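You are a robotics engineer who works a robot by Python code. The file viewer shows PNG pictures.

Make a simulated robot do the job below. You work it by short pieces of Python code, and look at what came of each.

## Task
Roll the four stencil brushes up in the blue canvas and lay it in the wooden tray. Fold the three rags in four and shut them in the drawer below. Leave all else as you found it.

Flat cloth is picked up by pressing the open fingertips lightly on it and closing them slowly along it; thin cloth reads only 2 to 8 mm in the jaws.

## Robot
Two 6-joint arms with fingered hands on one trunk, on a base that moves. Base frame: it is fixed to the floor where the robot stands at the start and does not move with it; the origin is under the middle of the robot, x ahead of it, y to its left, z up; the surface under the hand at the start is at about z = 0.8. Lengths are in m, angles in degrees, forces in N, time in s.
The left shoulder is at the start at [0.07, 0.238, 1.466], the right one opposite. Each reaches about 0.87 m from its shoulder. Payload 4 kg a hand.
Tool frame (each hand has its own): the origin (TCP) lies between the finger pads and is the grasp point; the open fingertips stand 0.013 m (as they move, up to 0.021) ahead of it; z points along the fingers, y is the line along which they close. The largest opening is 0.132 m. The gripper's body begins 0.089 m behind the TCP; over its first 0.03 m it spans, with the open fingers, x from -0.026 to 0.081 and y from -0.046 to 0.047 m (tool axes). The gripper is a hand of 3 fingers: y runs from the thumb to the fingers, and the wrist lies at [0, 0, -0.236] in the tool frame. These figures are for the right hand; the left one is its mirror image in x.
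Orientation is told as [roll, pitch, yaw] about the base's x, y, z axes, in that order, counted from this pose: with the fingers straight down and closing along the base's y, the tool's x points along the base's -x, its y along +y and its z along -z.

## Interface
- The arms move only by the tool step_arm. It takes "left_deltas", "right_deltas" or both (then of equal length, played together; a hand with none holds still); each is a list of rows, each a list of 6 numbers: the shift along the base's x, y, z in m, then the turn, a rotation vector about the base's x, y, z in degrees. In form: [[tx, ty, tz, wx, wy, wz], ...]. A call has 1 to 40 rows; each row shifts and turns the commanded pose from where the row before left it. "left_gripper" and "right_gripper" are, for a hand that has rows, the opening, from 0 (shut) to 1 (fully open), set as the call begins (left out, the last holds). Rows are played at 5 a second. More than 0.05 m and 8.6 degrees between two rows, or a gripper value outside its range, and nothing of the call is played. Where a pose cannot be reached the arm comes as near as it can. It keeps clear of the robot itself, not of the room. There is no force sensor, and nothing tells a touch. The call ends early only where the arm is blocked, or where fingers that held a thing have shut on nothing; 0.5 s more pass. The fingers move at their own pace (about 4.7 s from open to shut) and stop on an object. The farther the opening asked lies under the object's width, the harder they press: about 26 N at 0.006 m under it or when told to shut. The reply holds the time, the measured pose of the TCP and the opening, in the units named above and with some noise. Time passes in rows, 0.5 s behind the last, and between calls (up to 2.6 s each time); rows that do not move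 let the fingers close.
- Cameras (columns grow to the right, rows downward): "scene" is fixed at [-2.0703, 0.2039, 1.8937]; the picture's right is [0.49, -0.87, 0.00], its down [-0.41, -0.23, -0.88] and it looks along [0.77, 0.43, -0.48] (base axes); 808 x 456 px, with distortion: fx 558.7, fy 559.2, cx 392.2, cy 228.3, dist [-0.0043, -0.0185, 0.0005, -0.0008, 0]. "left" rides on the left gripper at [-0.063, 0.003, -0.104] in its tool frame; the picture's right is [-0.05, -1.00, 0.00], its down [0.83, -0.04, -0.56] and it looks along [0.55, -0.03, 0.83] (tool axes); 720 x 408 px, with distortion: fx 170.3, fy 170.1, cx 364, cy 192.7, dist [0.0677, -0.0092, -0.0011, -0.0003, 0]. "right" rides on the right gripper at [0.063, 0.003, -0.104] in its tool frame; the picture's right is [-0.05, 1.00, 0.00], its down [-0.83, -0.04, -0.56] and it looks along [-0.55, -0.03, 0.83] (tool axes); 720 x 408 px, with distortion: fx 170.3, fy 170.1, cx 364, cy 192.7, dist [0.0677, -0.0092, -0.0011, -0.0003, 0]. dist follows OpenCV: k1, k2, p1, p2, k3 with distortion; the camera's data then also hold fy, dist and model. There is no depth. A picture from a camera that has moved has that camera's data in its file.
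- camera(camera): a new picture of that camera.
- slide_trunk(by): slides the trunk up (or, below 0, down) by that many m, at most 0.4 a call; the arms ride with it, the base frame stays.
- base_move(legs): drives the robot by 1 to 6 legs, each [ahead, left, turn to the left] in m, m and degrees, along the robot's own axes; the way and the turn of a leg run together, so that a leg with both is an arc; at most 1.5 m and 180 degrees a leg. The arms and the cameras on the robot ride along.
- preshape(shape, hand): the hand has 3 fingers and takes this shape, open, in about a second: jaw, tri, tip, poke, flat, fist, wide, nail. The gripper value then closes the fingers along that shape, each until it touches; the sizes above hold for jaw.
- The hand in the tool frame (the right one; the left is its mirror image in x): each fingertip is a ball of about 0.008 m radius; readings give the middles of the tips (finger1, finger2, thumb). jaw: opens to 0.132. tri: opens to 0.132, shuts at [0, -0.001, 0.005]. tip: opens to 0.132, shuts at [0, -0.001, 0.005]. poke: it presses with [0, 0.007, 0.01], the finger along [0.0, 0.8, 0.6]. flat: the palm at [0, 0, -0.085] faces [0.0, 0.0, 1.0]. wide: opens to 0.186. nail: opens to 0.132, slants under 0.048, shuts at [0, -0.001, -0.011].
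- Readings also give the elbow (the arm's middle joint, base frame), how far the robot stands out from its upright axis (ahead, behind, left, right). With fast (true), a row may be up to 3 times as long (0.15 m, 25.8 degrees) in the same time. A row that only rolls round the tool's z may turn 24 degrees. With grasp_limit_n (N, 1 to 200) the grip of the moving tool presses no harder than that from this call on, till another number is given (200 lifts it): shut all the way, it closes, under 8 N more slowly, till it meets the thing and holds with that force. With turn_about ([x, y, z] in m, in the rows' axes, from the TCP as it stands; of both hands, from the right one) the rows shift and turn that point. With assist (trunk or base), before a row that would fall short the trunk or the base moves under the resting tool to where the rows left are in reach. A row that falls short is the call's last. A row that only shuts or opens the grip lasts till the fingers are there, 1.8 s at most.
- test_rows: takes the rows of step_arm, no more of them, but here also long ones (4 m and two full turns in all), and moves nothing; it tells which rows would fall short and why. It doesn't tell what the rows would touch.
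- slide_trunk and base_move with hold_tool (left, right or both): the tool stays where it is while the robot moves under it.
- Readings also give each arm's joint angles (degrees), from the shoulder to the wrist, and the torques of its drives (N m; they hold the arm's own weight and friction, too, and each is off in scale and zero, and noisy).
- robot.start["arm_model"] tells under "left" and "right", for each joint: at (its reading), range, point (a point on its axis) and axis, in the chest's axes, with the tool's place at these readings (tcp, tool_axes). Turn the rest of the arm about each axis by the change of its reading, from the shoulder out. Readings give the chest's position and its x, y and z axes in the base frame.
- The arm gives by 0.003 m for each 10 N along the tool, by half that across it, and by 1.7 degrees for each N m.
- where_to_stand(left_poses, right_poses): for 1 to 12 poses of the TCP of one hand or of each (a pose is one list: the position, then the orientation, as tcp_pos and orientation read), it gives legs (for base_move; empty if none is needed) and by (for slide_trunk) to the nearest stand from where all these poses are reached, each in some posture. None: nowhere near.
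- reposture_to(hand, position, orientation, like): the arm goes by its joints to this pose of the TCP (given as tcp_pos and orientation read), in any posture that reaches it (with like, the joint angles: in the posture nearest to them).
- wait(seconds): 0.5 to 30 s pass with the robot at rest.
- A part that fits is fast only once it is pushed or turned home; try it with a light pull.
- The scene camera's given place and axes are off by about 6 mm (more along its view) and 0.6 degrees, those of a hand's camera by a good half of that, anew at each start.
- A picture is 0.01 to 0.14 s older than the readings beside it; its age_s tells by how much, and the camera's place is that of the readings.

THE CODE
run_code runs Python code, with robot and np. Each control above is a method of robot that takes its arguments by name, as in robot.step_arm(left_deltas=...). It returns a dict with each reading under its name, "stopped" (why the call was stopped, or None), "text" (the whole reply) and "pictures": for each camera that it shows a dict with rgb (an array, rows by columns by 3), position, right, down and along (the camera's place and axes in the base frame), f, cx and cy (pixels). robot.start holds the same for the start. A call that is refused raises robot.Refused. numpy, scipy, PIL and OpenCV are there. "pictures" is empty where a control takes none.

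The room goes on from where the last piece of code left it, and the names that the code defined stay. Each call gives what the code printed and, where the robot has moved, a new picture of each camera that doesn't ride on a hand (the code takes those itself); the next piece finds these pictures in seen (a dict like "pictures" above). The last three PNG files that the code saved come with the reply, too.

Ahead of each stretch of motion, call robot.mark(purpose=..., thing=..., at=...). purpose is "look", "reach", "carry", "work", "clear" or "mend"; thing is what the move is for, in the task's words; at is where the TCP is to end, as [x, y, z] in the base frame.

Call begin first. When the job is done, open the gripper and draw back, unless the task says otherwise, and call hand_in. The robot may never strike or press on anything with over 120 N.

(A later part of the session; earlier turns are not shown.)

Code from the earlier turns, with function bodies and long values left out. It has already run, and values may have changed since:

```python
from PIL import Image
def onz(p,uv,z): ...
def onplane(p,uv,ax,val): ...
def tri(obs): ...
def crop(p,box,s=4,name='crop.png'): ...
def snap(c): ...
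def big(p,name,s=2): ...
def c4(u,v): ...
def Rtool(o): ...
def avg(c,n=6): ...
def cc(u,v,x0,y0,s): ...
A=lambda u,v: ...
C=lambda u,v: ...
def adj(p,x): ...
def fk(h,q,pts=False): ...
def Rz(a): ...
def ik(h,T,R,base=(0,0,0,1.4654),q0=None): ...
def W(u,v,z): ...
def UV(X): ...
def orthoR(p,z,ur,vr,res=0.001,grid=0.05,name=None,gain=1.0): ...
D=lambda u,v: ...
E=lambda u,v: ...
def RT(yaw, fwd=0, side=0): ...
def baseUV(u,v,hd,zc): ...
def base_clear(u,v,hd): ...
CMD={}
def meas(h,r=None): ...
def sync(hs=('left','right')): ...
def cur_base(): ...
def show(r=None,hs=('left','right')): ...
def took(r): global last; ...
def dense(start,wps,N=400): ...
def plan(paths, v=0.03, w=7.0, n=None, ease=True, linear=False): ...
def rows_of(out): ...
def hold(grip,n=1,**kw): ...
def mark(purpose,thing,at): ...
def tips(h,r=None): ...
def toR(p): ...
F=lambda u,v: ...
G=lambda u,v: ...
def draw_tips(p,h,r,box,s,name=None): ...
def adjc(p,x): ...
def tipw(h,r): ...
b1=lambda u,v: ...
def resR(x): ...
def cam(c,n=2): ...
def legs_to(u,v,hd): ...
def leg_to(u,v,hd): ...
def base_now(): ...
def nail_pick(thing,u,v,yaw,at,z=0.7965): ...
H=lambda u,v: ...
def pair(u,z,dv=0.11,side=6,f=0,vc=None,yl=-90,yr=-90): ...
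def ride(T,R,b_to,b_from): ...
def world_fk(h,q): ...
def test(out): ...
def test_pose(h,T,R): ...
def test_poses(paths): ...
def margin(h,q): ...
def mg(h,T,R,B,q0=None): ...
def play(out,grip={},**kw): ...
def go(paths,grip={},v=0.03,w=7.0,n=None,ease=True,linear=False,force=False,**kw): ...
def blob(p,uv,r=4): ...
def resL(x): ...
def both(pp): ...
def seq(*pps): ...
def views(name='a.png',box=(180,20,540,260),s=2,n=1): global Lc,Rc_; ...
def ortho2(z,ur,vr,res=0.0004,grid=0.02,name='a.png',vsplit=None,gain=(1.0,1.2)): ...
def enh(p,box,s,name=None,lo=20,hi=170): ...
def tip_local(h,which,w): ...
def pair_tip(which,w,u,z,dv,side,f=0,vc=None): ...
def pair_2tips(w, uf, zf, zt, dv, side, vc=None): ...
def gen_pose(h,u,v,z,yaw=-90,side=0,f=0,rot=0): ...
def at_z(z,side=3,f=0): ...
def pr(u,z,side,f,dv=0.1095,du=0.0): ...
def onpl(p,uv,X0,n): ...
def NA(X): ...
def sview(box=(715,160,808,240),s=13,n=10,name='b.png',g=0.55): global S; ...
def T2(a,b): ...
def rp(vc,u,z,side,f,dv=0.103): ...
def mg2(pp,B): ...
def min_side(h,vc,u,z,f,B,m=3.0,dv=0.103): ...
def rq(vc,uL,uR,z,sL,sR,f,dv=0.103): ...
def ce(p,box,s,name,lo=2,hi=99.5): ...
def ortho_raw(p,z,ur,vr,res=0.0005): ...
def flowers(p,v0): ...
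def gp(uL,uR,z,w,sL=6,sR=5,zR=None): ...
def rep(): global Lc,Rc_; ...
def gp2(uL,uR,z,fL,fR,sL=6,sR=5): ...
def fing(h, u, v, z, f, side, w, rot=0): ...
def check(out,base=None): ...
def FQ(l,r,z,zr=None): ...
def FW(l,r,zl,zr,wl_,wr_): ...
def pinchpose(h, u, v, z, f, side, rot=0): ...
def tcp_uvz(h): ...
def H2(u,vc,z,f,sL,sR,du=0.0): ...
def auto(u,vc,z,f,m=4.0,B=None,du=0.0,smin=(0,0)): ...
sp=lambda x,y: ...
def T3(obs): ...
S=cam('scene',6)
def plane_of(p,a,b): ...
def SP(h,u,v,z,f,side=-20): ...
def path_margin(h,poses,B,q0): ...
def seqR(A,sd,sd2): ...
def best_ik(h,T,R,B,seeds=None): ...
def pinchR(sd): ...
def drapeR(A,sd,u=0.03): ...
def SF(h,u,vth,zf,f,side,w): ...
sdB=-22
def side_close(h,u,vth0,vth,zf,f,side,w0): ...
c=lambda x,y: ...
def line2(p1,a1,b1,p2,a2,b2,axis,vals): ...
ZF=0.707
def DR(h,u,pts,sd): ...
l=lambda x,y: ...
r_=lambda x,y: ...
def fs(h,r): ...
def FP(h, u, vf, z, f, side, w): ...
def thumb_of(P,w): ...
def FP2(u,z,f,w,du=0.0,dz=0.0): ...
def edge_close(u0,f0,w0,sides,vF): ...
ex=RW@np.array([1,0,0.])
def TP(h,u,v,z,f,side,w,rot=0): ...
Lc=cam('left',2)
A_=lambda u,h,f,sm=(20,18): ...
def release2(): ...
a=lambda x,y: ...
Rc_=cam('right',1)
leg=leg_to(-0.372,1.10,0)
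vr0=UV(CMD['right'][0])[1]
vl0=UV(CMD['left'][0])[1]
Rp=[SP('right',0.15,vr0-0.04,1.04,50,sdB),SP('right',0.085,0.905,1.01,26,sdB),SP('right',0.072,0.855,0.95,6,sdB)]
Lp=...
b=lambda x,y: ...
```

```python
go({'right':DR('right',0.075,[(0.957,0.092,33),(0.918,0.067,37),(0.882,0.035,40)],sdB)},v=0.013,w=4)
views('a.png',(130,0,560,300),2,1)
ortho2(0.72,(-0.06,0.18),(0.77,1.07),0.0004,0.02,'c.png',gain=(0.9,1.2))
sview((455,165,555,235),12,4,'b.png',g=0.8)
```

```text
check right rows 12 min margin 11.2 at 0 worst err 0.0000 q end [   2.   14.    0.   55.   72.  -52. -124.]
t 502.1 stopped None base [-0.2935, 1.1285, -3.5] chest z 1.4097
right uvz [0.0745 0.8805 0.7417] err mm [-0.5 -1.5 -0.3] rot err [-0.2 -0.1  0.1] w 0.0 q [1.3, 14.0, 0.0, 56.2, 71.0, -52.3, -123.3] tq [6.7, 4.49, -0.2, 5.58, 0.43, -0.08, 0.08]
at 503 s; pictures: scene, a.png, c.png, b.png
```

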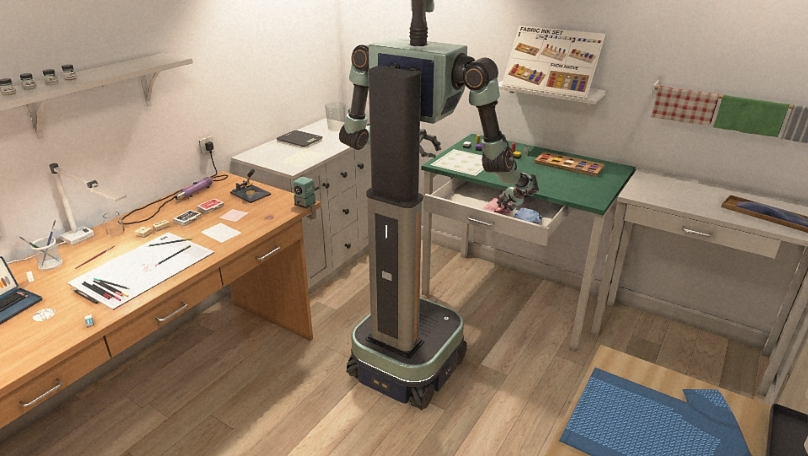

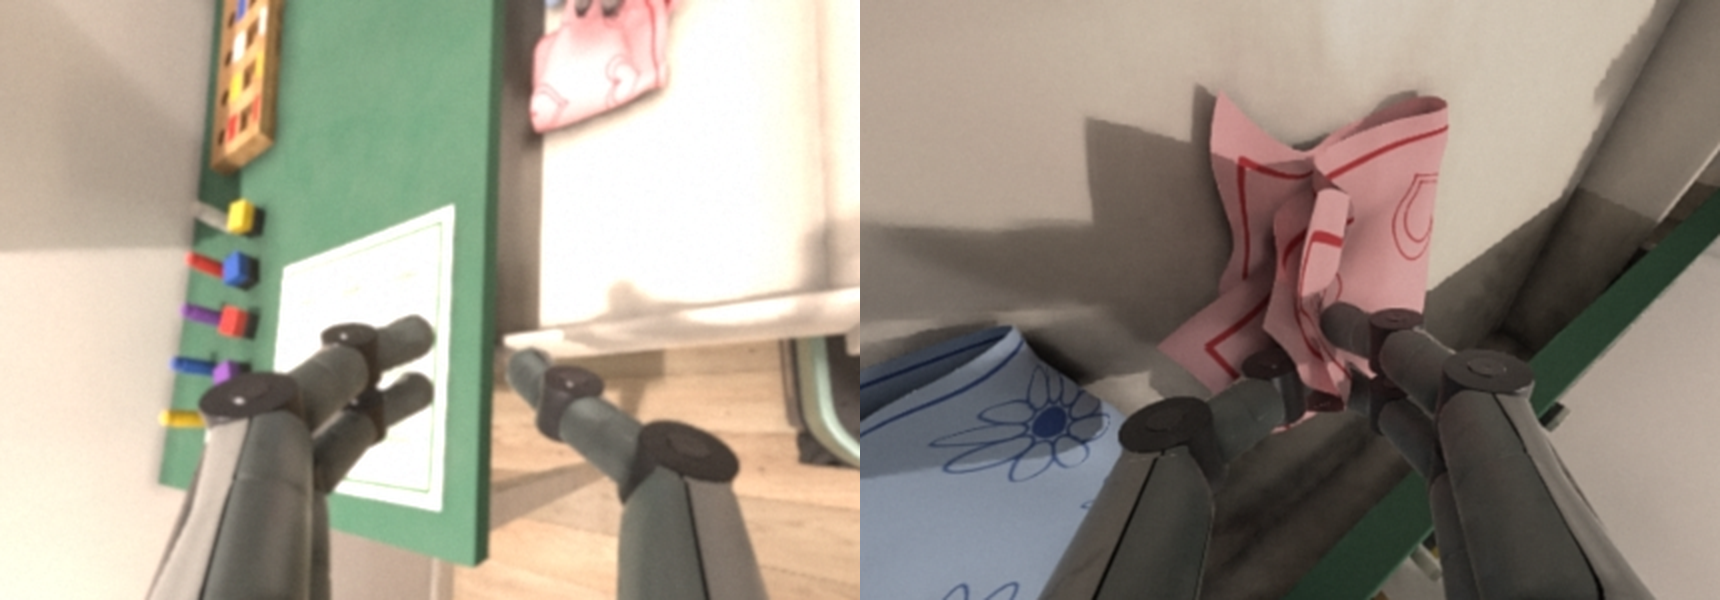

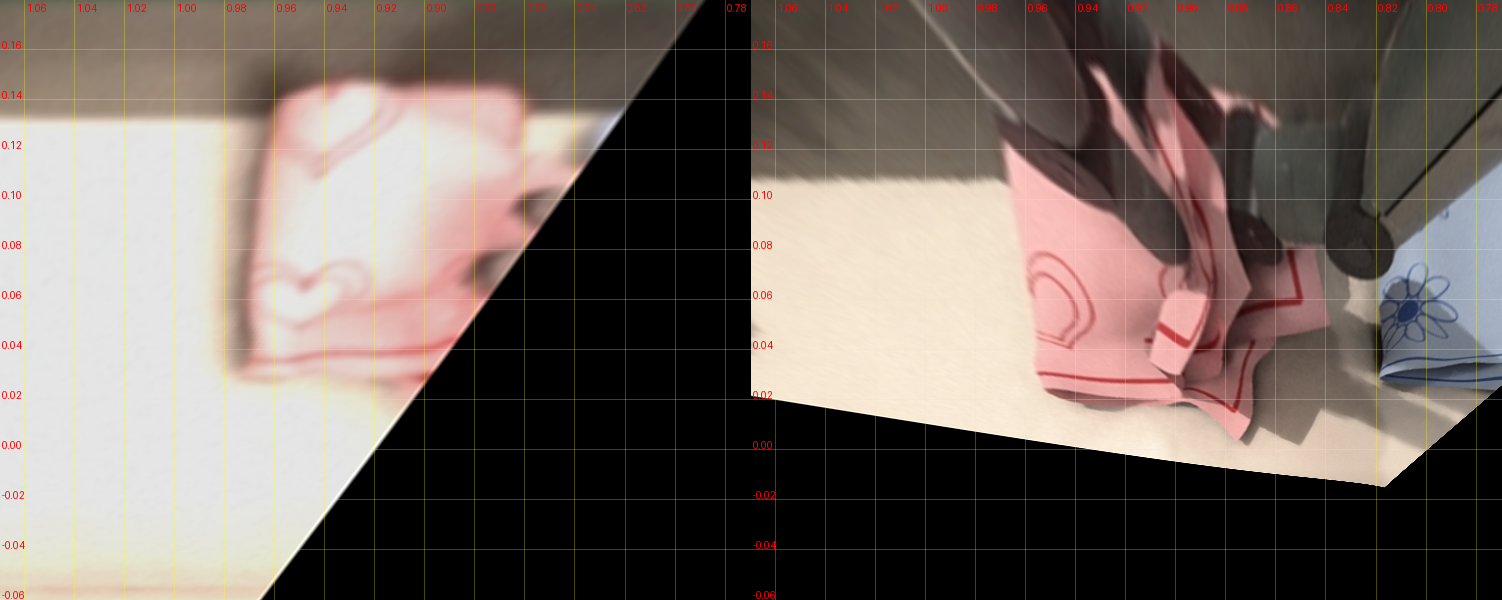

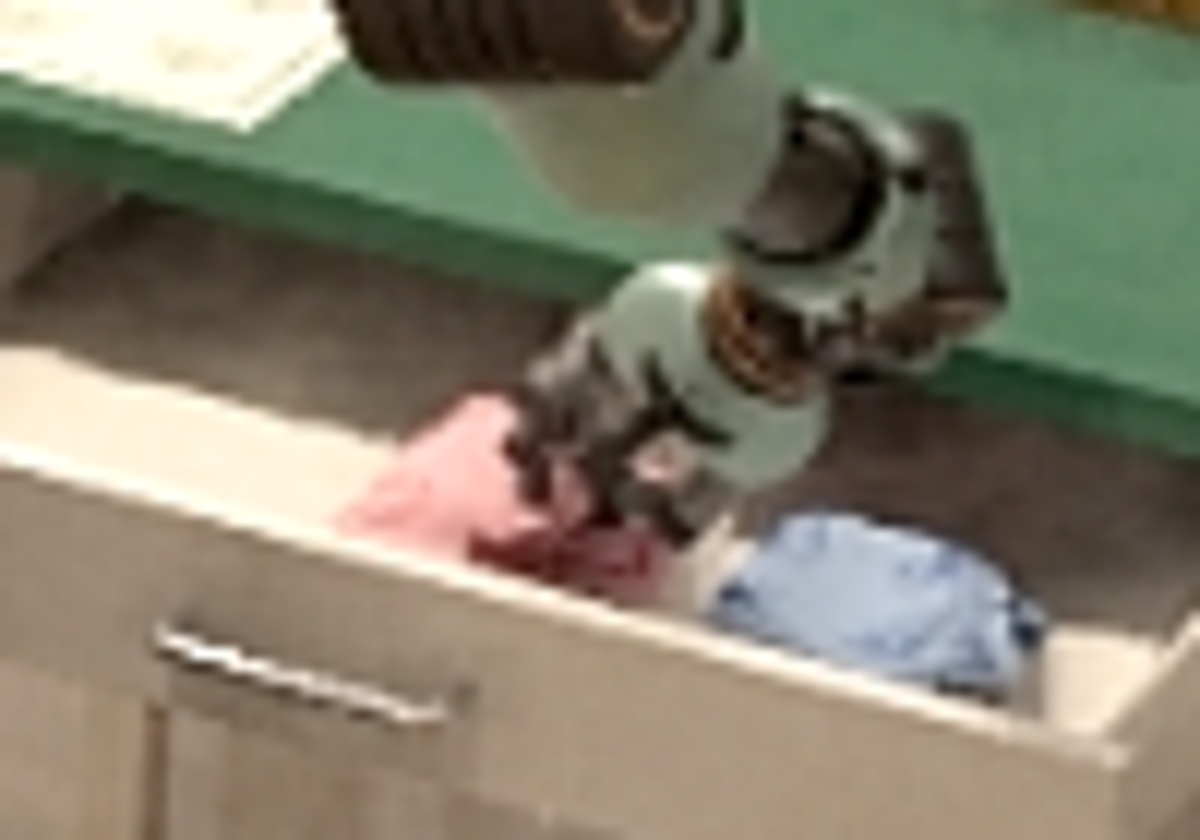

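```python
G=lambda v,h,f,rot: gen_pose('right',0.077,v,ZF+h,side=sdB,f=f,rot=rot)
go({'right':[G(0.872,0.036,47,102)]},v=0.008,w=4,ease=False)
Rc_=cam('right',1); crop(Rc_,(230,20,480,240),4,'b.png')
mark('clear','pink rag',W(0.077,0.84,0.83))
hold({'right':0.024},n=1)
go({'right':[G(0.858,0.046,44,102),G(0.842,0.063,38,100),G(0.84,0.125,28,90)]},v=0.012,w=4)
views('a.png',(130,0,560,300),2,2)
ortho2(0.72,(-0.06,0.18),(0.77,1.07),0.0004,0.02,'c.png',gain=(0.9,1.2))
```

```text
check right rows 4 min margin 21.3 at 3 worst err 0.0001 q end [  20.   16.    0.   23.   79.  -66. -147.]
t 507.5 stopped None base [-0.2935, 1.1285, -3.5] chest z 1.4097
right uvz [0.0763 0.871  0.7427] err mm [-0.7 -1.  -0.3] rot err [-0.   0.2 -0.1] w 0.0 q [18.4, 16.0, 0.0, 26.5, 78.6, -66.1, -145.4] tq [9.85, 5.44, -0.18, 4.45, 0.43, -0.44, 0.08]
t 508.5 stopped None base [-0.2935, 1.1285, -3.5] chest z 1.4097
right uvz [0.0766 0.8706 0.7425] err mm [-0.4 -1.4 -0.5] rot err [ 0.2 -0.1  0. ] w 0.0244 q [19.0, 16.1, 0.0, 25.1, 79.2, -66.1, -146.6] tq [10.5, 5.37, -0.16, 4.13, 0.54, -0.46, 0.05]
check right rows 11 min margin 24.8 at 0 worst err 0.0001 q end [ -9.  22.   0.  88.  52. -59. -96.]
t 511.1 stopped None base [-0.2935, 1.1285, -3.5] chest z 1.4097
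right uvz [0.0766 0.8387 0.8319] err mm [-0.4 -1.3 -0.1] rot err [0.1 0.1 0.4] w 0.0238 q [-8.7, 21.3, 0.0, 88.2, 52.1, -59.3, -96.1] tq [5.57, 5.8, -0.13, 5.85, 0.39, 0.16, 0.04]
at 511 s; pictures: scene, b.png, a.png, c.png
```

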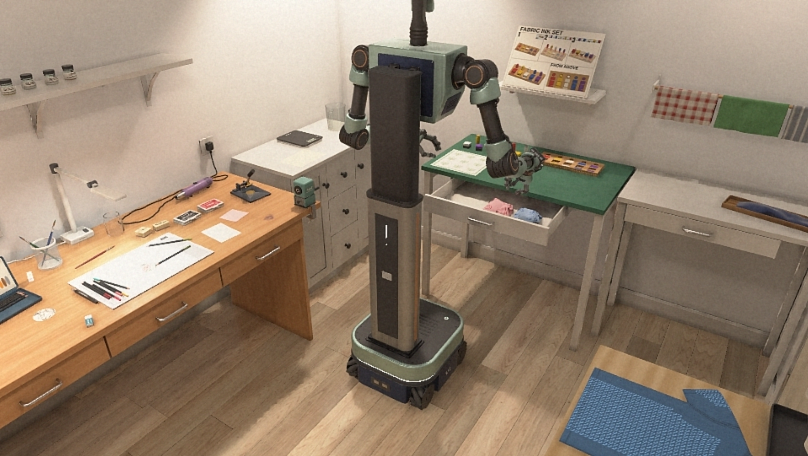

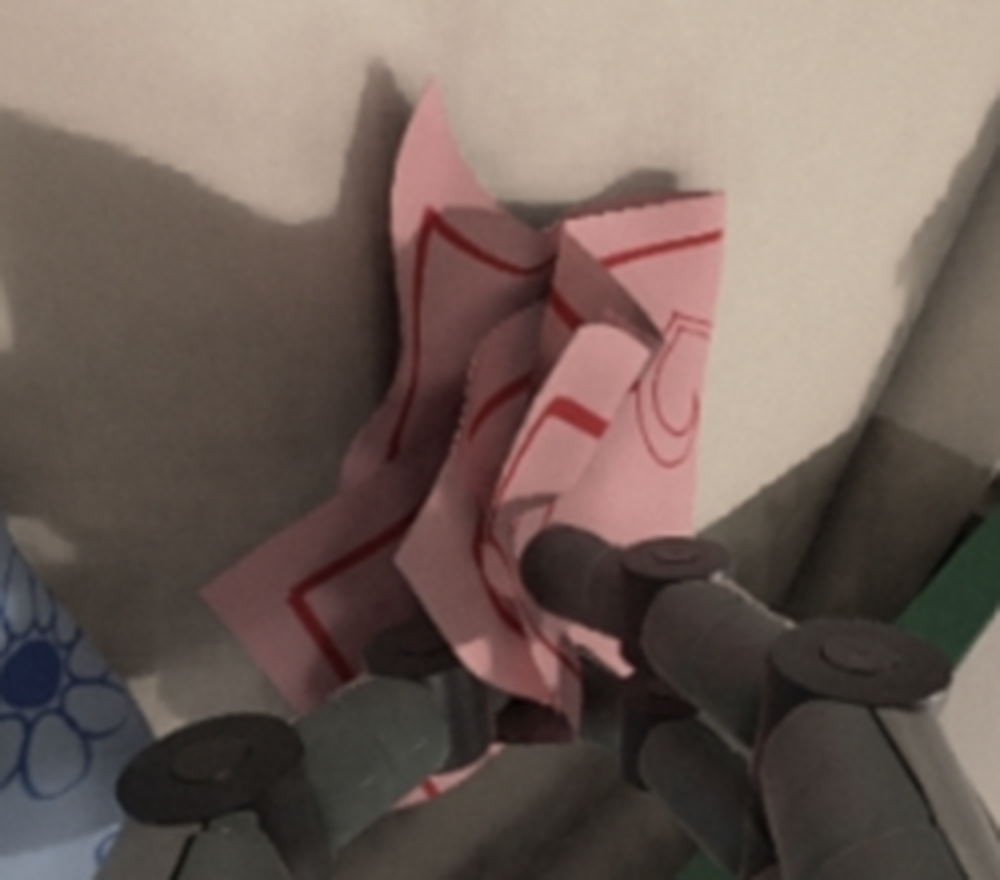

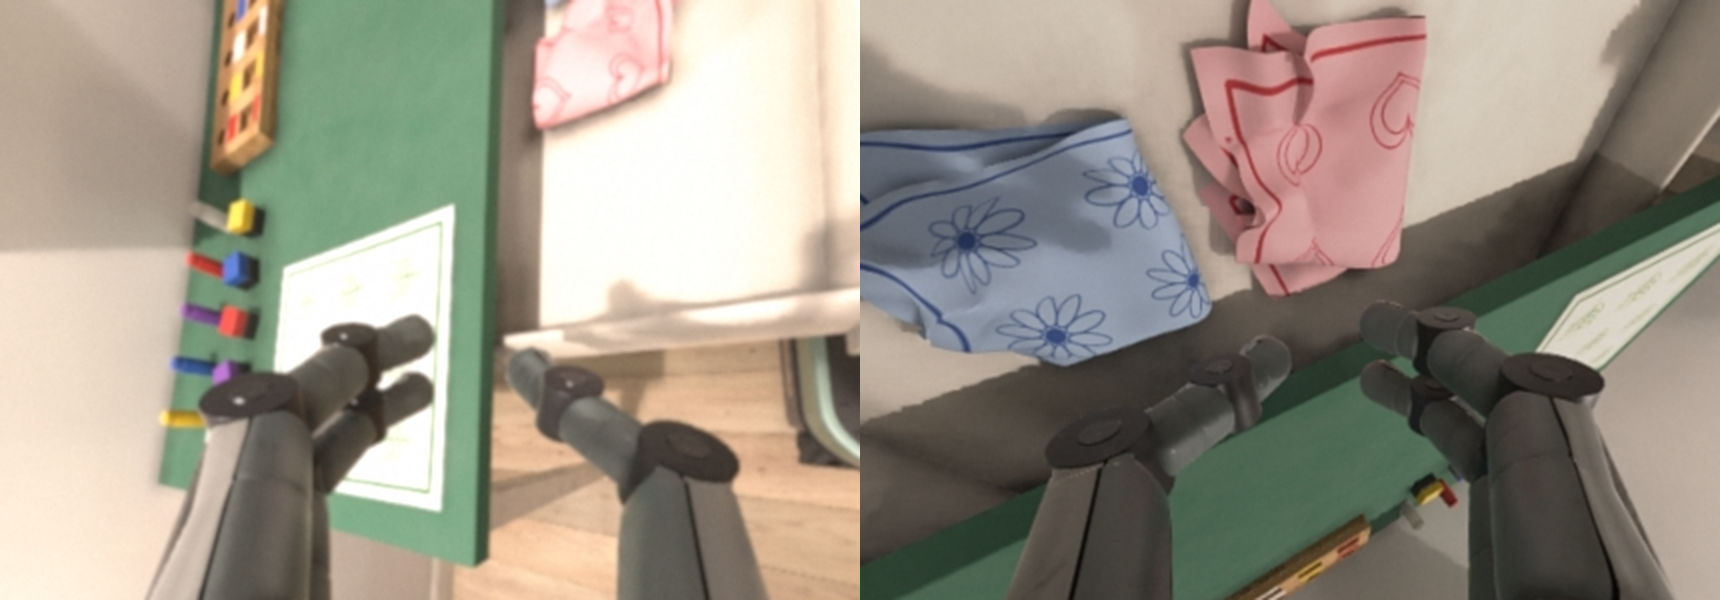

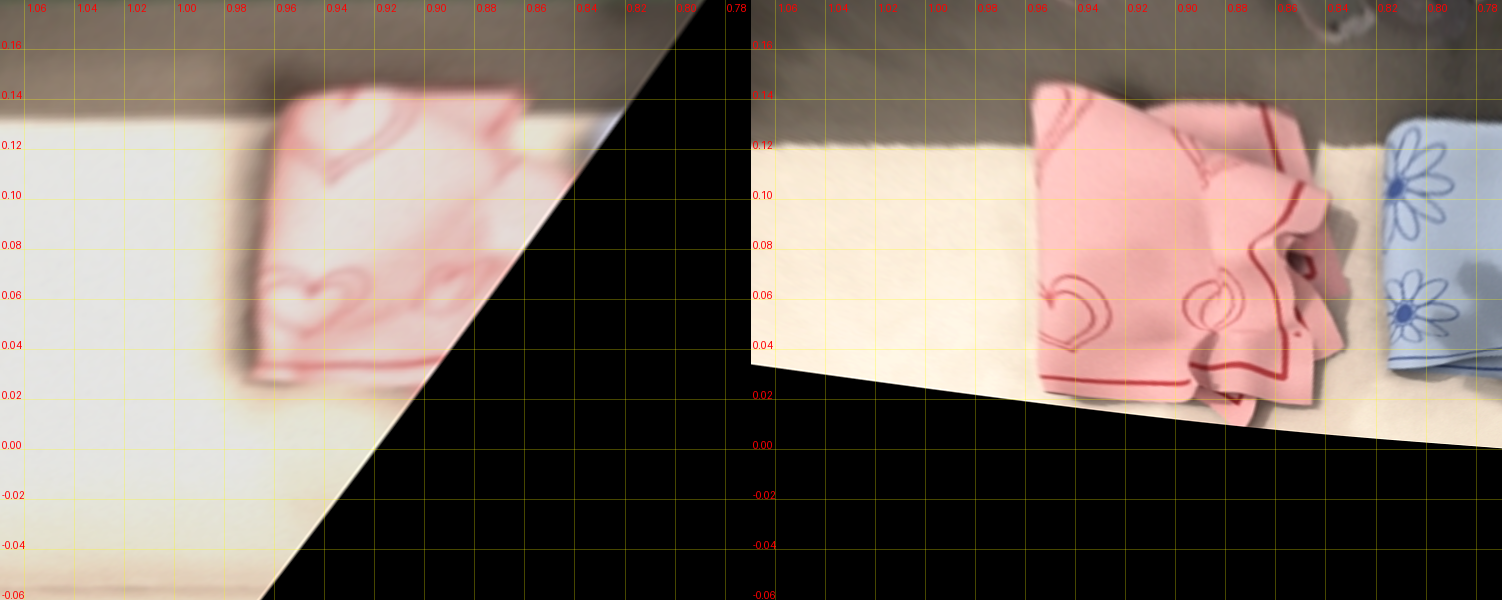

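```python
show(); print(base_now())
Lc=cam('left',3)
orthoR(Lc,0.801,(0.10,0.46),(1.02,1.40),0.0005,0.02,'a.png',0.9)
sview((400,150,580,240),8,6,'b.png',g=0.8)
```

```text
t 511.1 stopped None base [-0.2935, 1.1285, -3.5] chest z 1.4097
left uvz [0.08   1.2399 0.9204] err mm [-0.  -1.3  0.4] rot err [ 0.1 -0.1 -0. ] w 0.0249 q [-10.8, 10.8, 0.0, 101.6, 56.2, -64.1, -22.3] tq [5.12, 2.2, 0.38, 5.81, 0.63, 0.21, 0.1]
right uvz [0.0766 0.8387 0.8319] err mm [-0.4 -1.3 -0.1] rot err [0.1 0.1 0.4] w 0.0238 q [-8.7, 21.3, 0.0, 88.2, 52.1, -59.3, -96.1] tq [5.57, 5.8, -0.13, 5.85, 0.39, 0.16, 0.04]
[-0.3773  1.1033  0.8   ]
at 512 s; pictures: a.png, b.png
```

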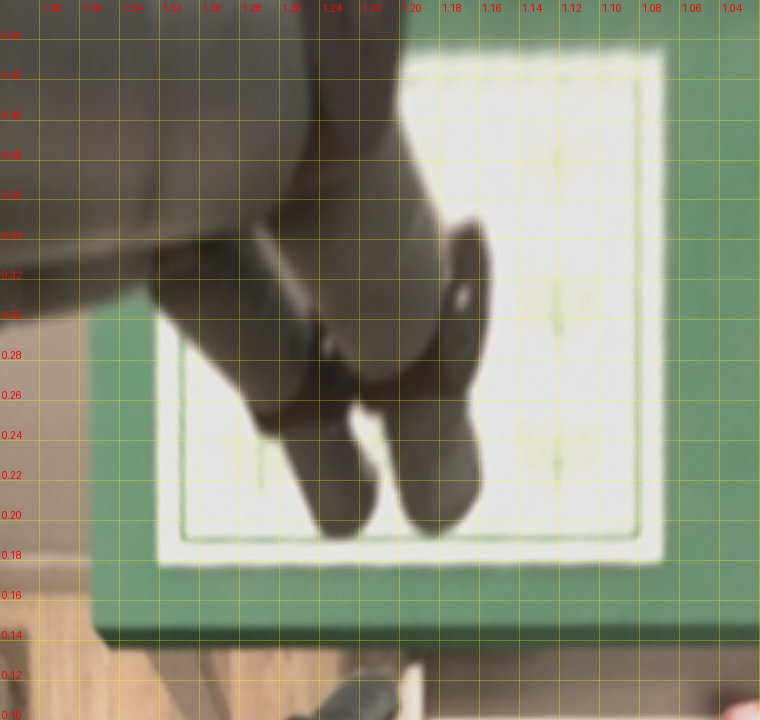

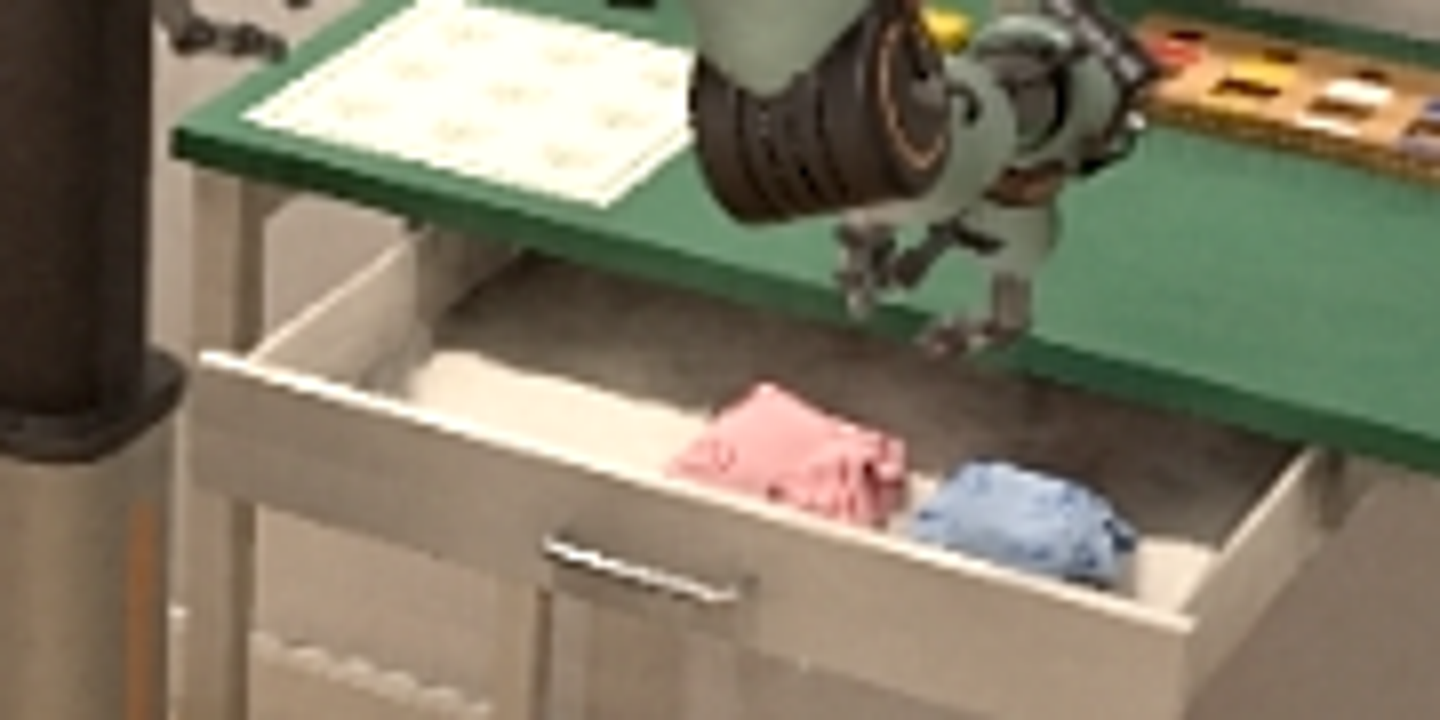

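```python
mark('reach','cream rag',W(0.128,1.195,0.81))
leg=leg_to(-0.372,1.222,0); print(leg)
took(robot.base_move(legs=[leg])); sync(); show(); print(base_now())
B=cur_base(); vF={'left':1.3045,'right':1.0855}
for h in ('left','right'):
    for s in (16,20,24,28,32):
        Ps=[FP(h,0.165,vF[h],0.835,45,s,0.07),FP(h,0.218,vF[h],0.8055,45,s,0.07),FP(h,0.175,vF[h],0.8055,46,s,0.07),FP(h,0.157,vF[h],0.8075,72,s,0.045),FP(h,0.1455,vF[h],0.8075,72,s,0.008)]
        print(h,s,np.round(path_margin(h,Ps,B,[0,0,0,80,30 ,-50,-20])[0],1))
```

```text
[0.006115806495062498, 0.11864399245547133, -0.7999999999999998]
t 513.8 stopped None base [-0.2772, 1.2449, -4.6] chest z 1.4097
left uvz [0.0882 1.3518 0.9203] err mm [0. 0. 0.] rot err [0. 0. 0.] w 0.0249 q [-10.8, 10.8, 0.0, 101.6, 56.2, -64.1, -22.3] tq [5.24, 2.24, 0.33, 5.82, 0.63, 0.19, 0.1]
right uvz [0.0798 0.9511 0.8317] err mm [0. 0. 0.] rot err [0. 0. 0.] w 0.0238 q [-8.9, 21.1, 0.0, 88.4, 51.8, -58.8, -95.7] tq [5.8, 5.95, -0.18, 6.35, 0.5, 0.2, 0.04]
[-0.3698  1.2206 -0.3   ]
left 16 [-4.5]
left 20 [-2.1]
left 24 [0.4 2.2 1.5 2.9 2.4]
left 28 [2.7 4.  3.5 4.6 4.2]
left 32 [4.9 5.8 5.5 6.1 5.9]
right 16 [4.4 5.8 5.3 6.6 6.2]
right 20 [6.9 7.8 7.5 8.3 8. ]
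right 24 [ 9.2  9.7  9.5 10.   9.8]
right 28 [11.4 11.5 11.5 11.5 11.5]
right 32 [13.5 13.1 13.3 13.  13.1]
at 514 s; pictures: scene
```

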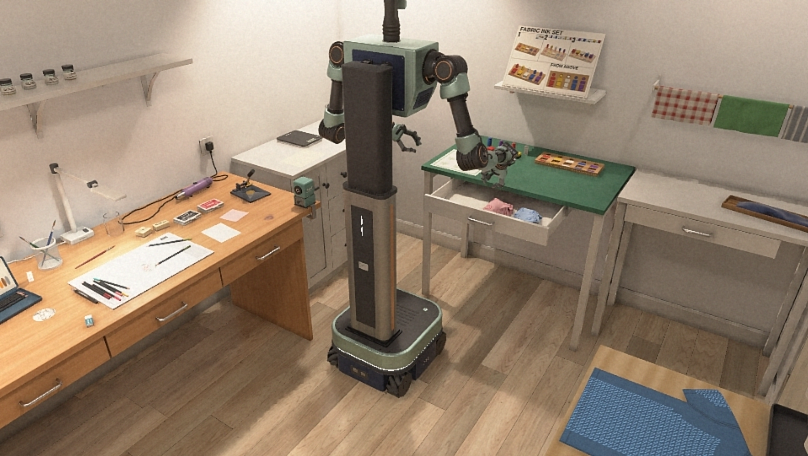

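```python
sL,sR=28,20
pre=FP2(0.165,0.835,45,0.07)
Rp=[gen_pose('right',0.08,1.0,0.845,side=-8,f=31,rot=58),gen_pose('right',0.095,1.06,0.84,side=10,f=39,rot=22),pre['right']]
Lp=[gen_pose('left',0.093,1.335,0.89,side=37,f=37),gen_pose('left',0.107,1.31,0.845,side=31,f=42),pre['left']]
go({'left':Lp,'right':Rp},grip={'left':0.07,'right':0.07},v=0.03,w=7)
views('a.png',(130,0,560,300),2,3)
ortho2(0.801,(0.12,0.30),(1.03,1.37),0.0004,0.02,'b.png',gain=(0.9,1.0))
print(tips('left'),tips('right'))
```

```text
check left rows 13 min margin 2.7 at 12 worst err 0.0001 q end [ -7.  -7.   0.  78.  43. -36. -42.]
check right rows 13 min margin 6.9 at 12 worst err 0.0001 q end [ -9.  -5.   0.  82.  33. -33. -33.]
t 516.9 stopped None base [-0.2772, 1.2448, -4.6] chest z 1.4097
left uvz [0.1271 1.2965 0.8117] err mm [-0.3  0.2  0. ] rot err [-0.2  0.  -0.3] w 0.0697 q [-7.5, -6.3, 0.0, 78.5, 43.5, -36.6, -42.7] tq [4.81, -1.38, 0.31, 5.75, 0.39, 0.1, 0.16]
right uvz [0.1284 1.0952 0.8109] err mm [0.1 0.1 0.1] rot err [-0.1 -0.1 -0.2] w 0.0697 q [-9.5, -5.2, 0.0, 82.3, 32.2, -33.2, -32.4] tq [5.45, -1.49, -0.2, 7.08, 0.35, 0.54, 0.08]
[[0.1566 1.2838 0.8434]
 [0.1638 1.3042 0.8339]
 [0.0975 1.2944 0.778 ]] [[0.1595 1.1086 0.8411]
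 [0.1657 1.0855 0.8352]
 [0.0999 1.096  0.7768]]
at 517 s; pictures: scene, a.png, b.png
```

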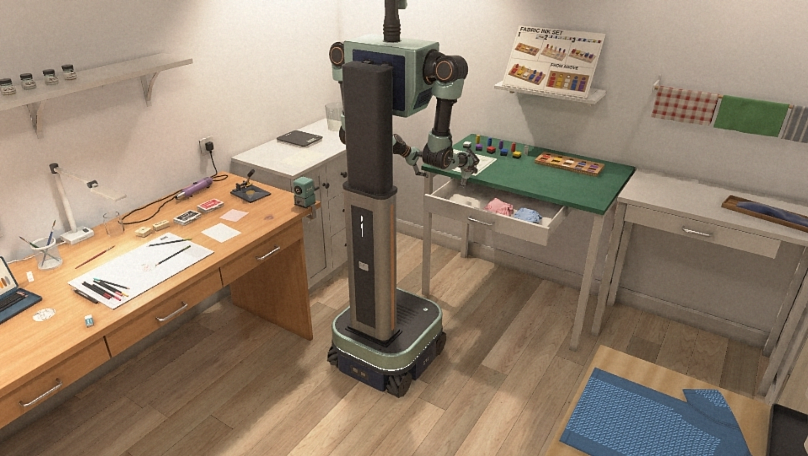

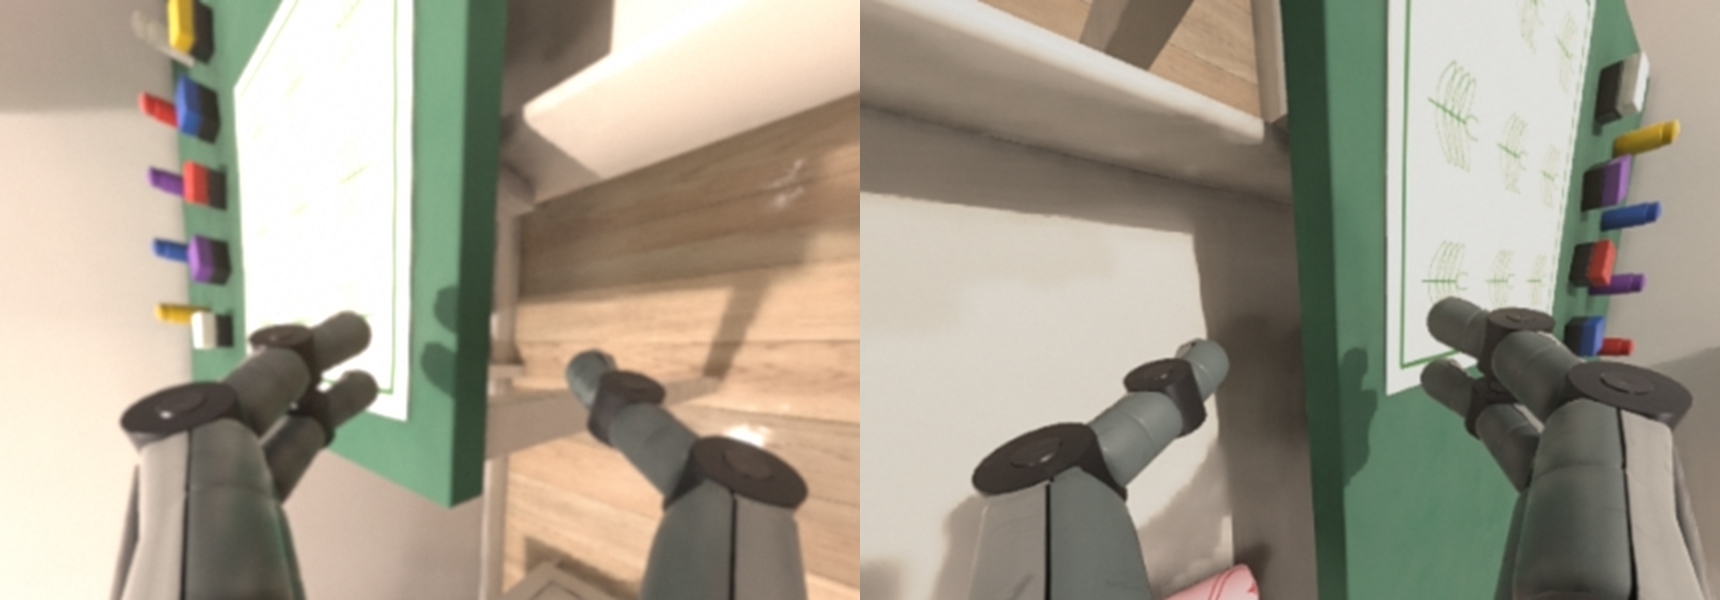

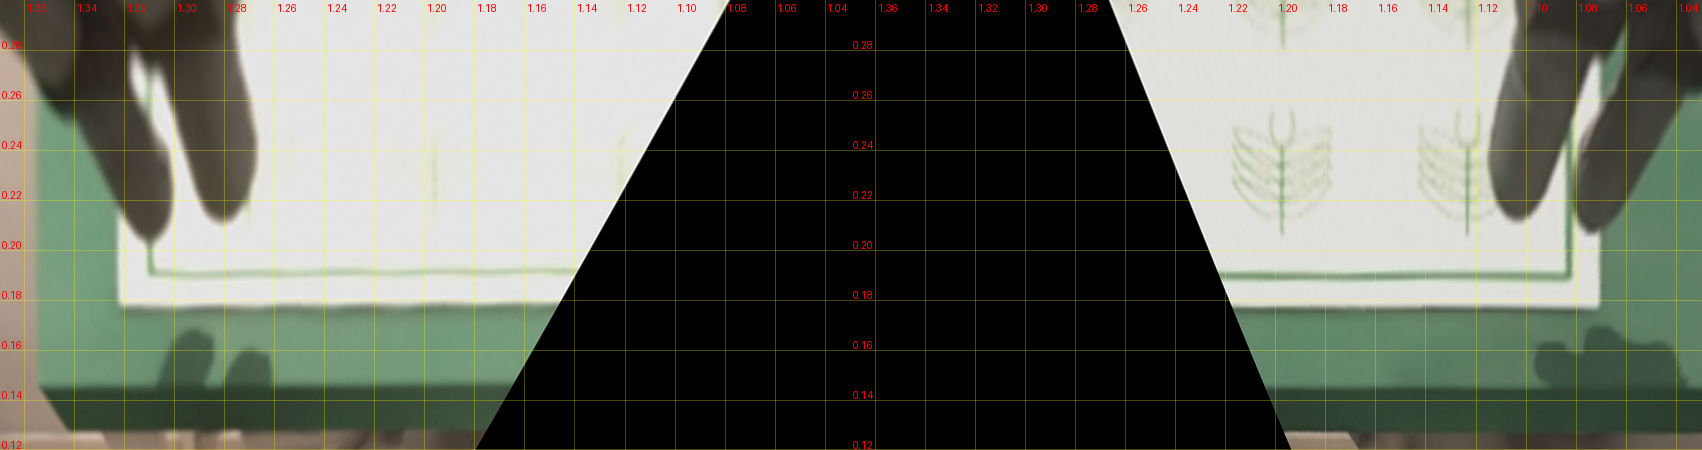

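```python
vF={'left':1.305,'right':1.0877}
go(seq(FP2(0.185,0.824,45,0.07),FP2(0.218,0.818,45,0.07),FP2(0.218,0.807,45,0.07)),v=0.012)
print(tips('left'),tips('right'))
mark('work','cream rag',W(0.14,1.196,0.80))
go(both(FP2(0.195,0.807,45,0.07)),v=0.003,ease=False)
views('a.png',(130,0,560,300),2,2)
ortho2(0.803,(0.10,0.28),(1.03,1.37),0.0004,0.02,'b.png',gain=(0.9,1.0))
print(tips('left'),tips('right'))
```

```text
check left rows 8 min margin 2.8 at 0 worst err 0.0000 q end [  5.  -5.   0.  59.  51. -31. -50.]
check right rows 8 min margin 6.9 at 1 worst err 0.0000 q end [  3.  -4.   0.  64.  39. -28. -38.]
t 519.0 stopped None base [-0.2772, 1.2448, -4.6] chest z 1.4097
left uvz [0.1801 1.2968 0.7839] err mm [-0.4  0.   0.2] rot err [-0.2 -0.1 -0.2] w 0.07 q [5.0, -5.1, 0.0, 59.5, 51.7, -31.5, -50.6] tq [7.54, -1.19, 0.32, 4.86, 0.44, 0.18, 0.09]
right uvz [0.1812 1.0966 0.783 ] err mm [-0.2 -0.7  0.2] rot err [-0.  -0.2 -0.1] w 0.07 q [2.4, -4.5, 0.0, 64.4, 38.1, -27.9, -38.1] tq [7.97, -1.56, -0.16, 6.13, 0.36, 0.44, 0.01]
[[0.2094 1.284  0.8156]
 [0.2171 1.3046 0.8079]
 [0.1505 1.2947 0.7501]] [[0.2122 1.11   0.8133]
 [0.2184 1.0869 0.8074]
 [0.1527 1.0974 0.7488]]
check left rows 8 min margin 3.8 at 7 worst err 0.0000 q end [  1.  -6.   0.  64.  50. -32. -50.]
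check right rows 8 min margin 7.3 at 7 worst err 0.0000 q end [ -2.  -4.   0.  68.  38. -29. -38.]
t 521.0 stopped None base [-0.2772, 1.2448, -4.6] chest z 1.4097
left uvz [0.1571 1.2961 0.7838] err mm [-0.4 -0.6  0.1] rot err [-0.2  0.  -0.3] w 0.0706 q [0.5, -5.4, 0.0, 64.6, 50.4, -32.1, -49.7] tq [6.26, -1.64, 0.35, 5.19, 0.44, -0.06, 0.14]
right uvz [0.1581 1.0964 0.783 ] err mm [-0.2 -0.8  0.2] rot err [-0.1 -0.1 -0.1] w 0.0703 q [-1.9, -4.6, 0.0, 69.2, 37.6, -28.4, -37.8] tq [7.82, -0.89, -0.21, 6.04, 0.36, 0.42, 0.01]
[[0.1865 1.2834 0.8155]
 [0.1949 1.3058 0.8079]
 [0.1274 1.294  0.7501]] [[0.1892 1.1099 0.8132]
 [0.1954 1.0868 0.8073]
 [0.1296 1.0972 0.7489]]
at 521 s; pictures: scene, a.png, b.png
```

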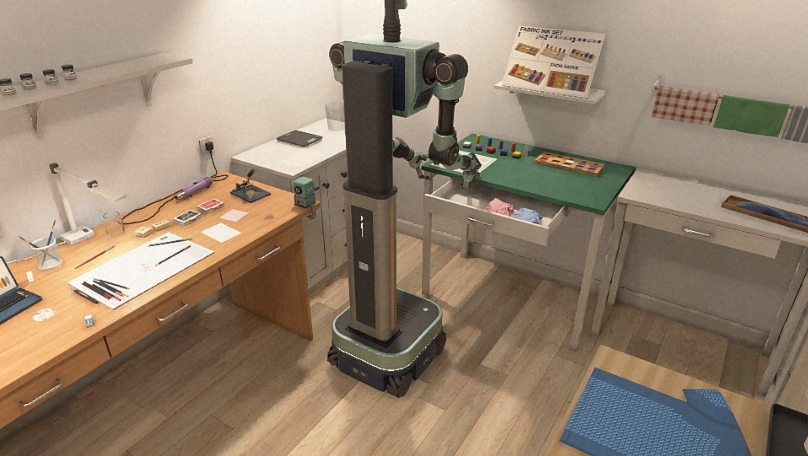

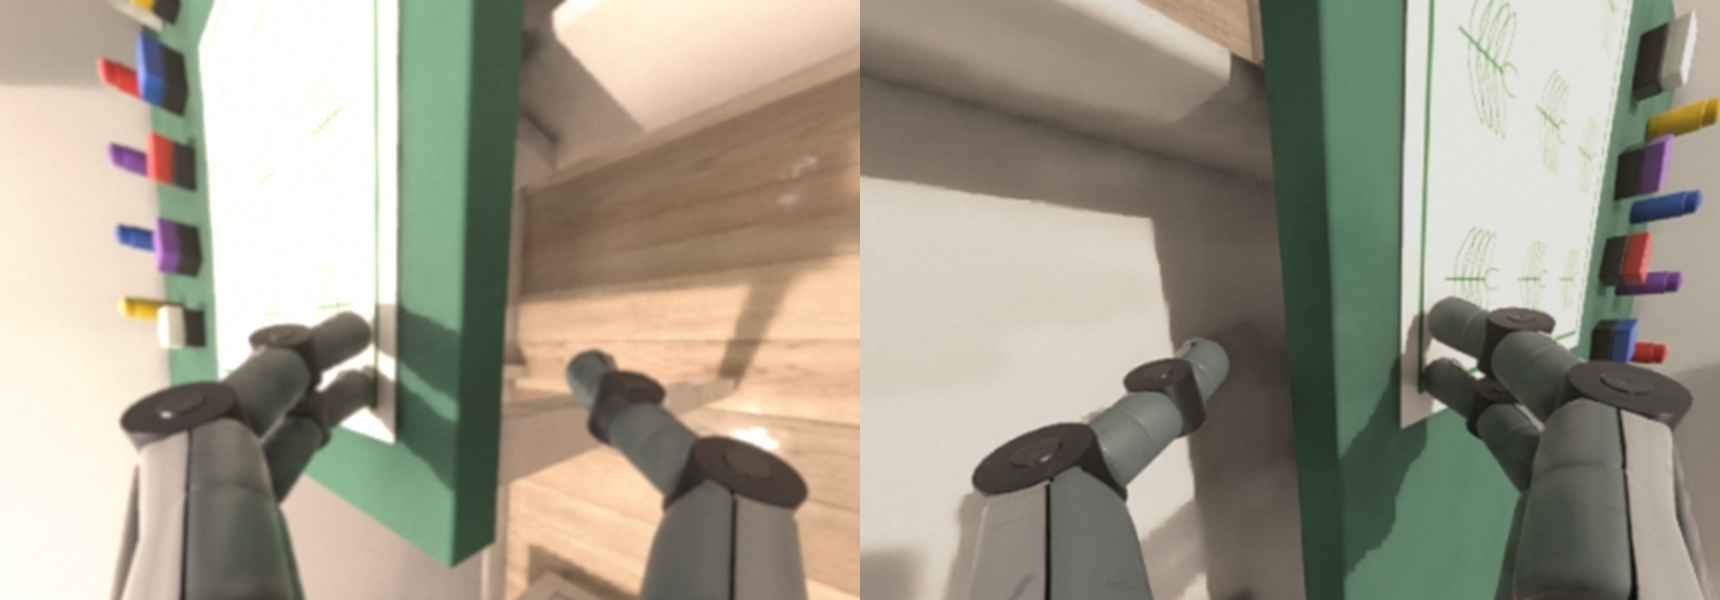

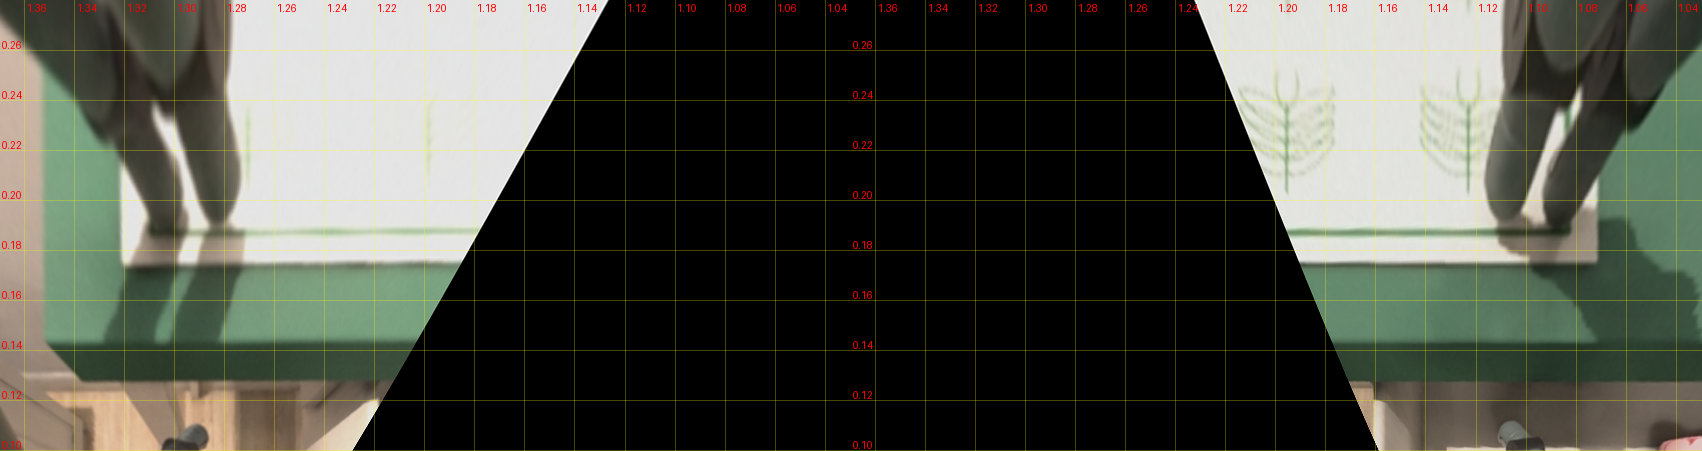

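```python
Lc=cam('left',6); Rc_=cam('right',6)
ce(Lc,(270,120,370,240),9,'a.png',lo=1,hi=100); ce(Rc_,(370,120,470,240),9,'b.png',lo=1,hi=100)
a1=np.array(orthoR(Lc,0.803,(0.16,0.20),(1.19,1.33),0.0001,1,None,1.0)); a2=np.array(orthoR(Rc_,0.803,(0.16,0.20),(1.06,1.20),0.0001,1,None,1.0))
Image.fromarray(np.vstack([a1,a2])).save('c.png')
```

```text
Traceback (most recent call last):
  File "code203", line 4, in <module>
    Image.fromarray(np.vstack([a1,a2])).save('c.png')
                    ~~~~~~~~~^^^^^^^^^
ValueError: all the input array dimensions except for the concatenation axis must match exactly, but along dimension 1, the array at index 0 has size 1401 and the array at index 1 has size 1400
at 521 s; pictures: a.png, b.png
```

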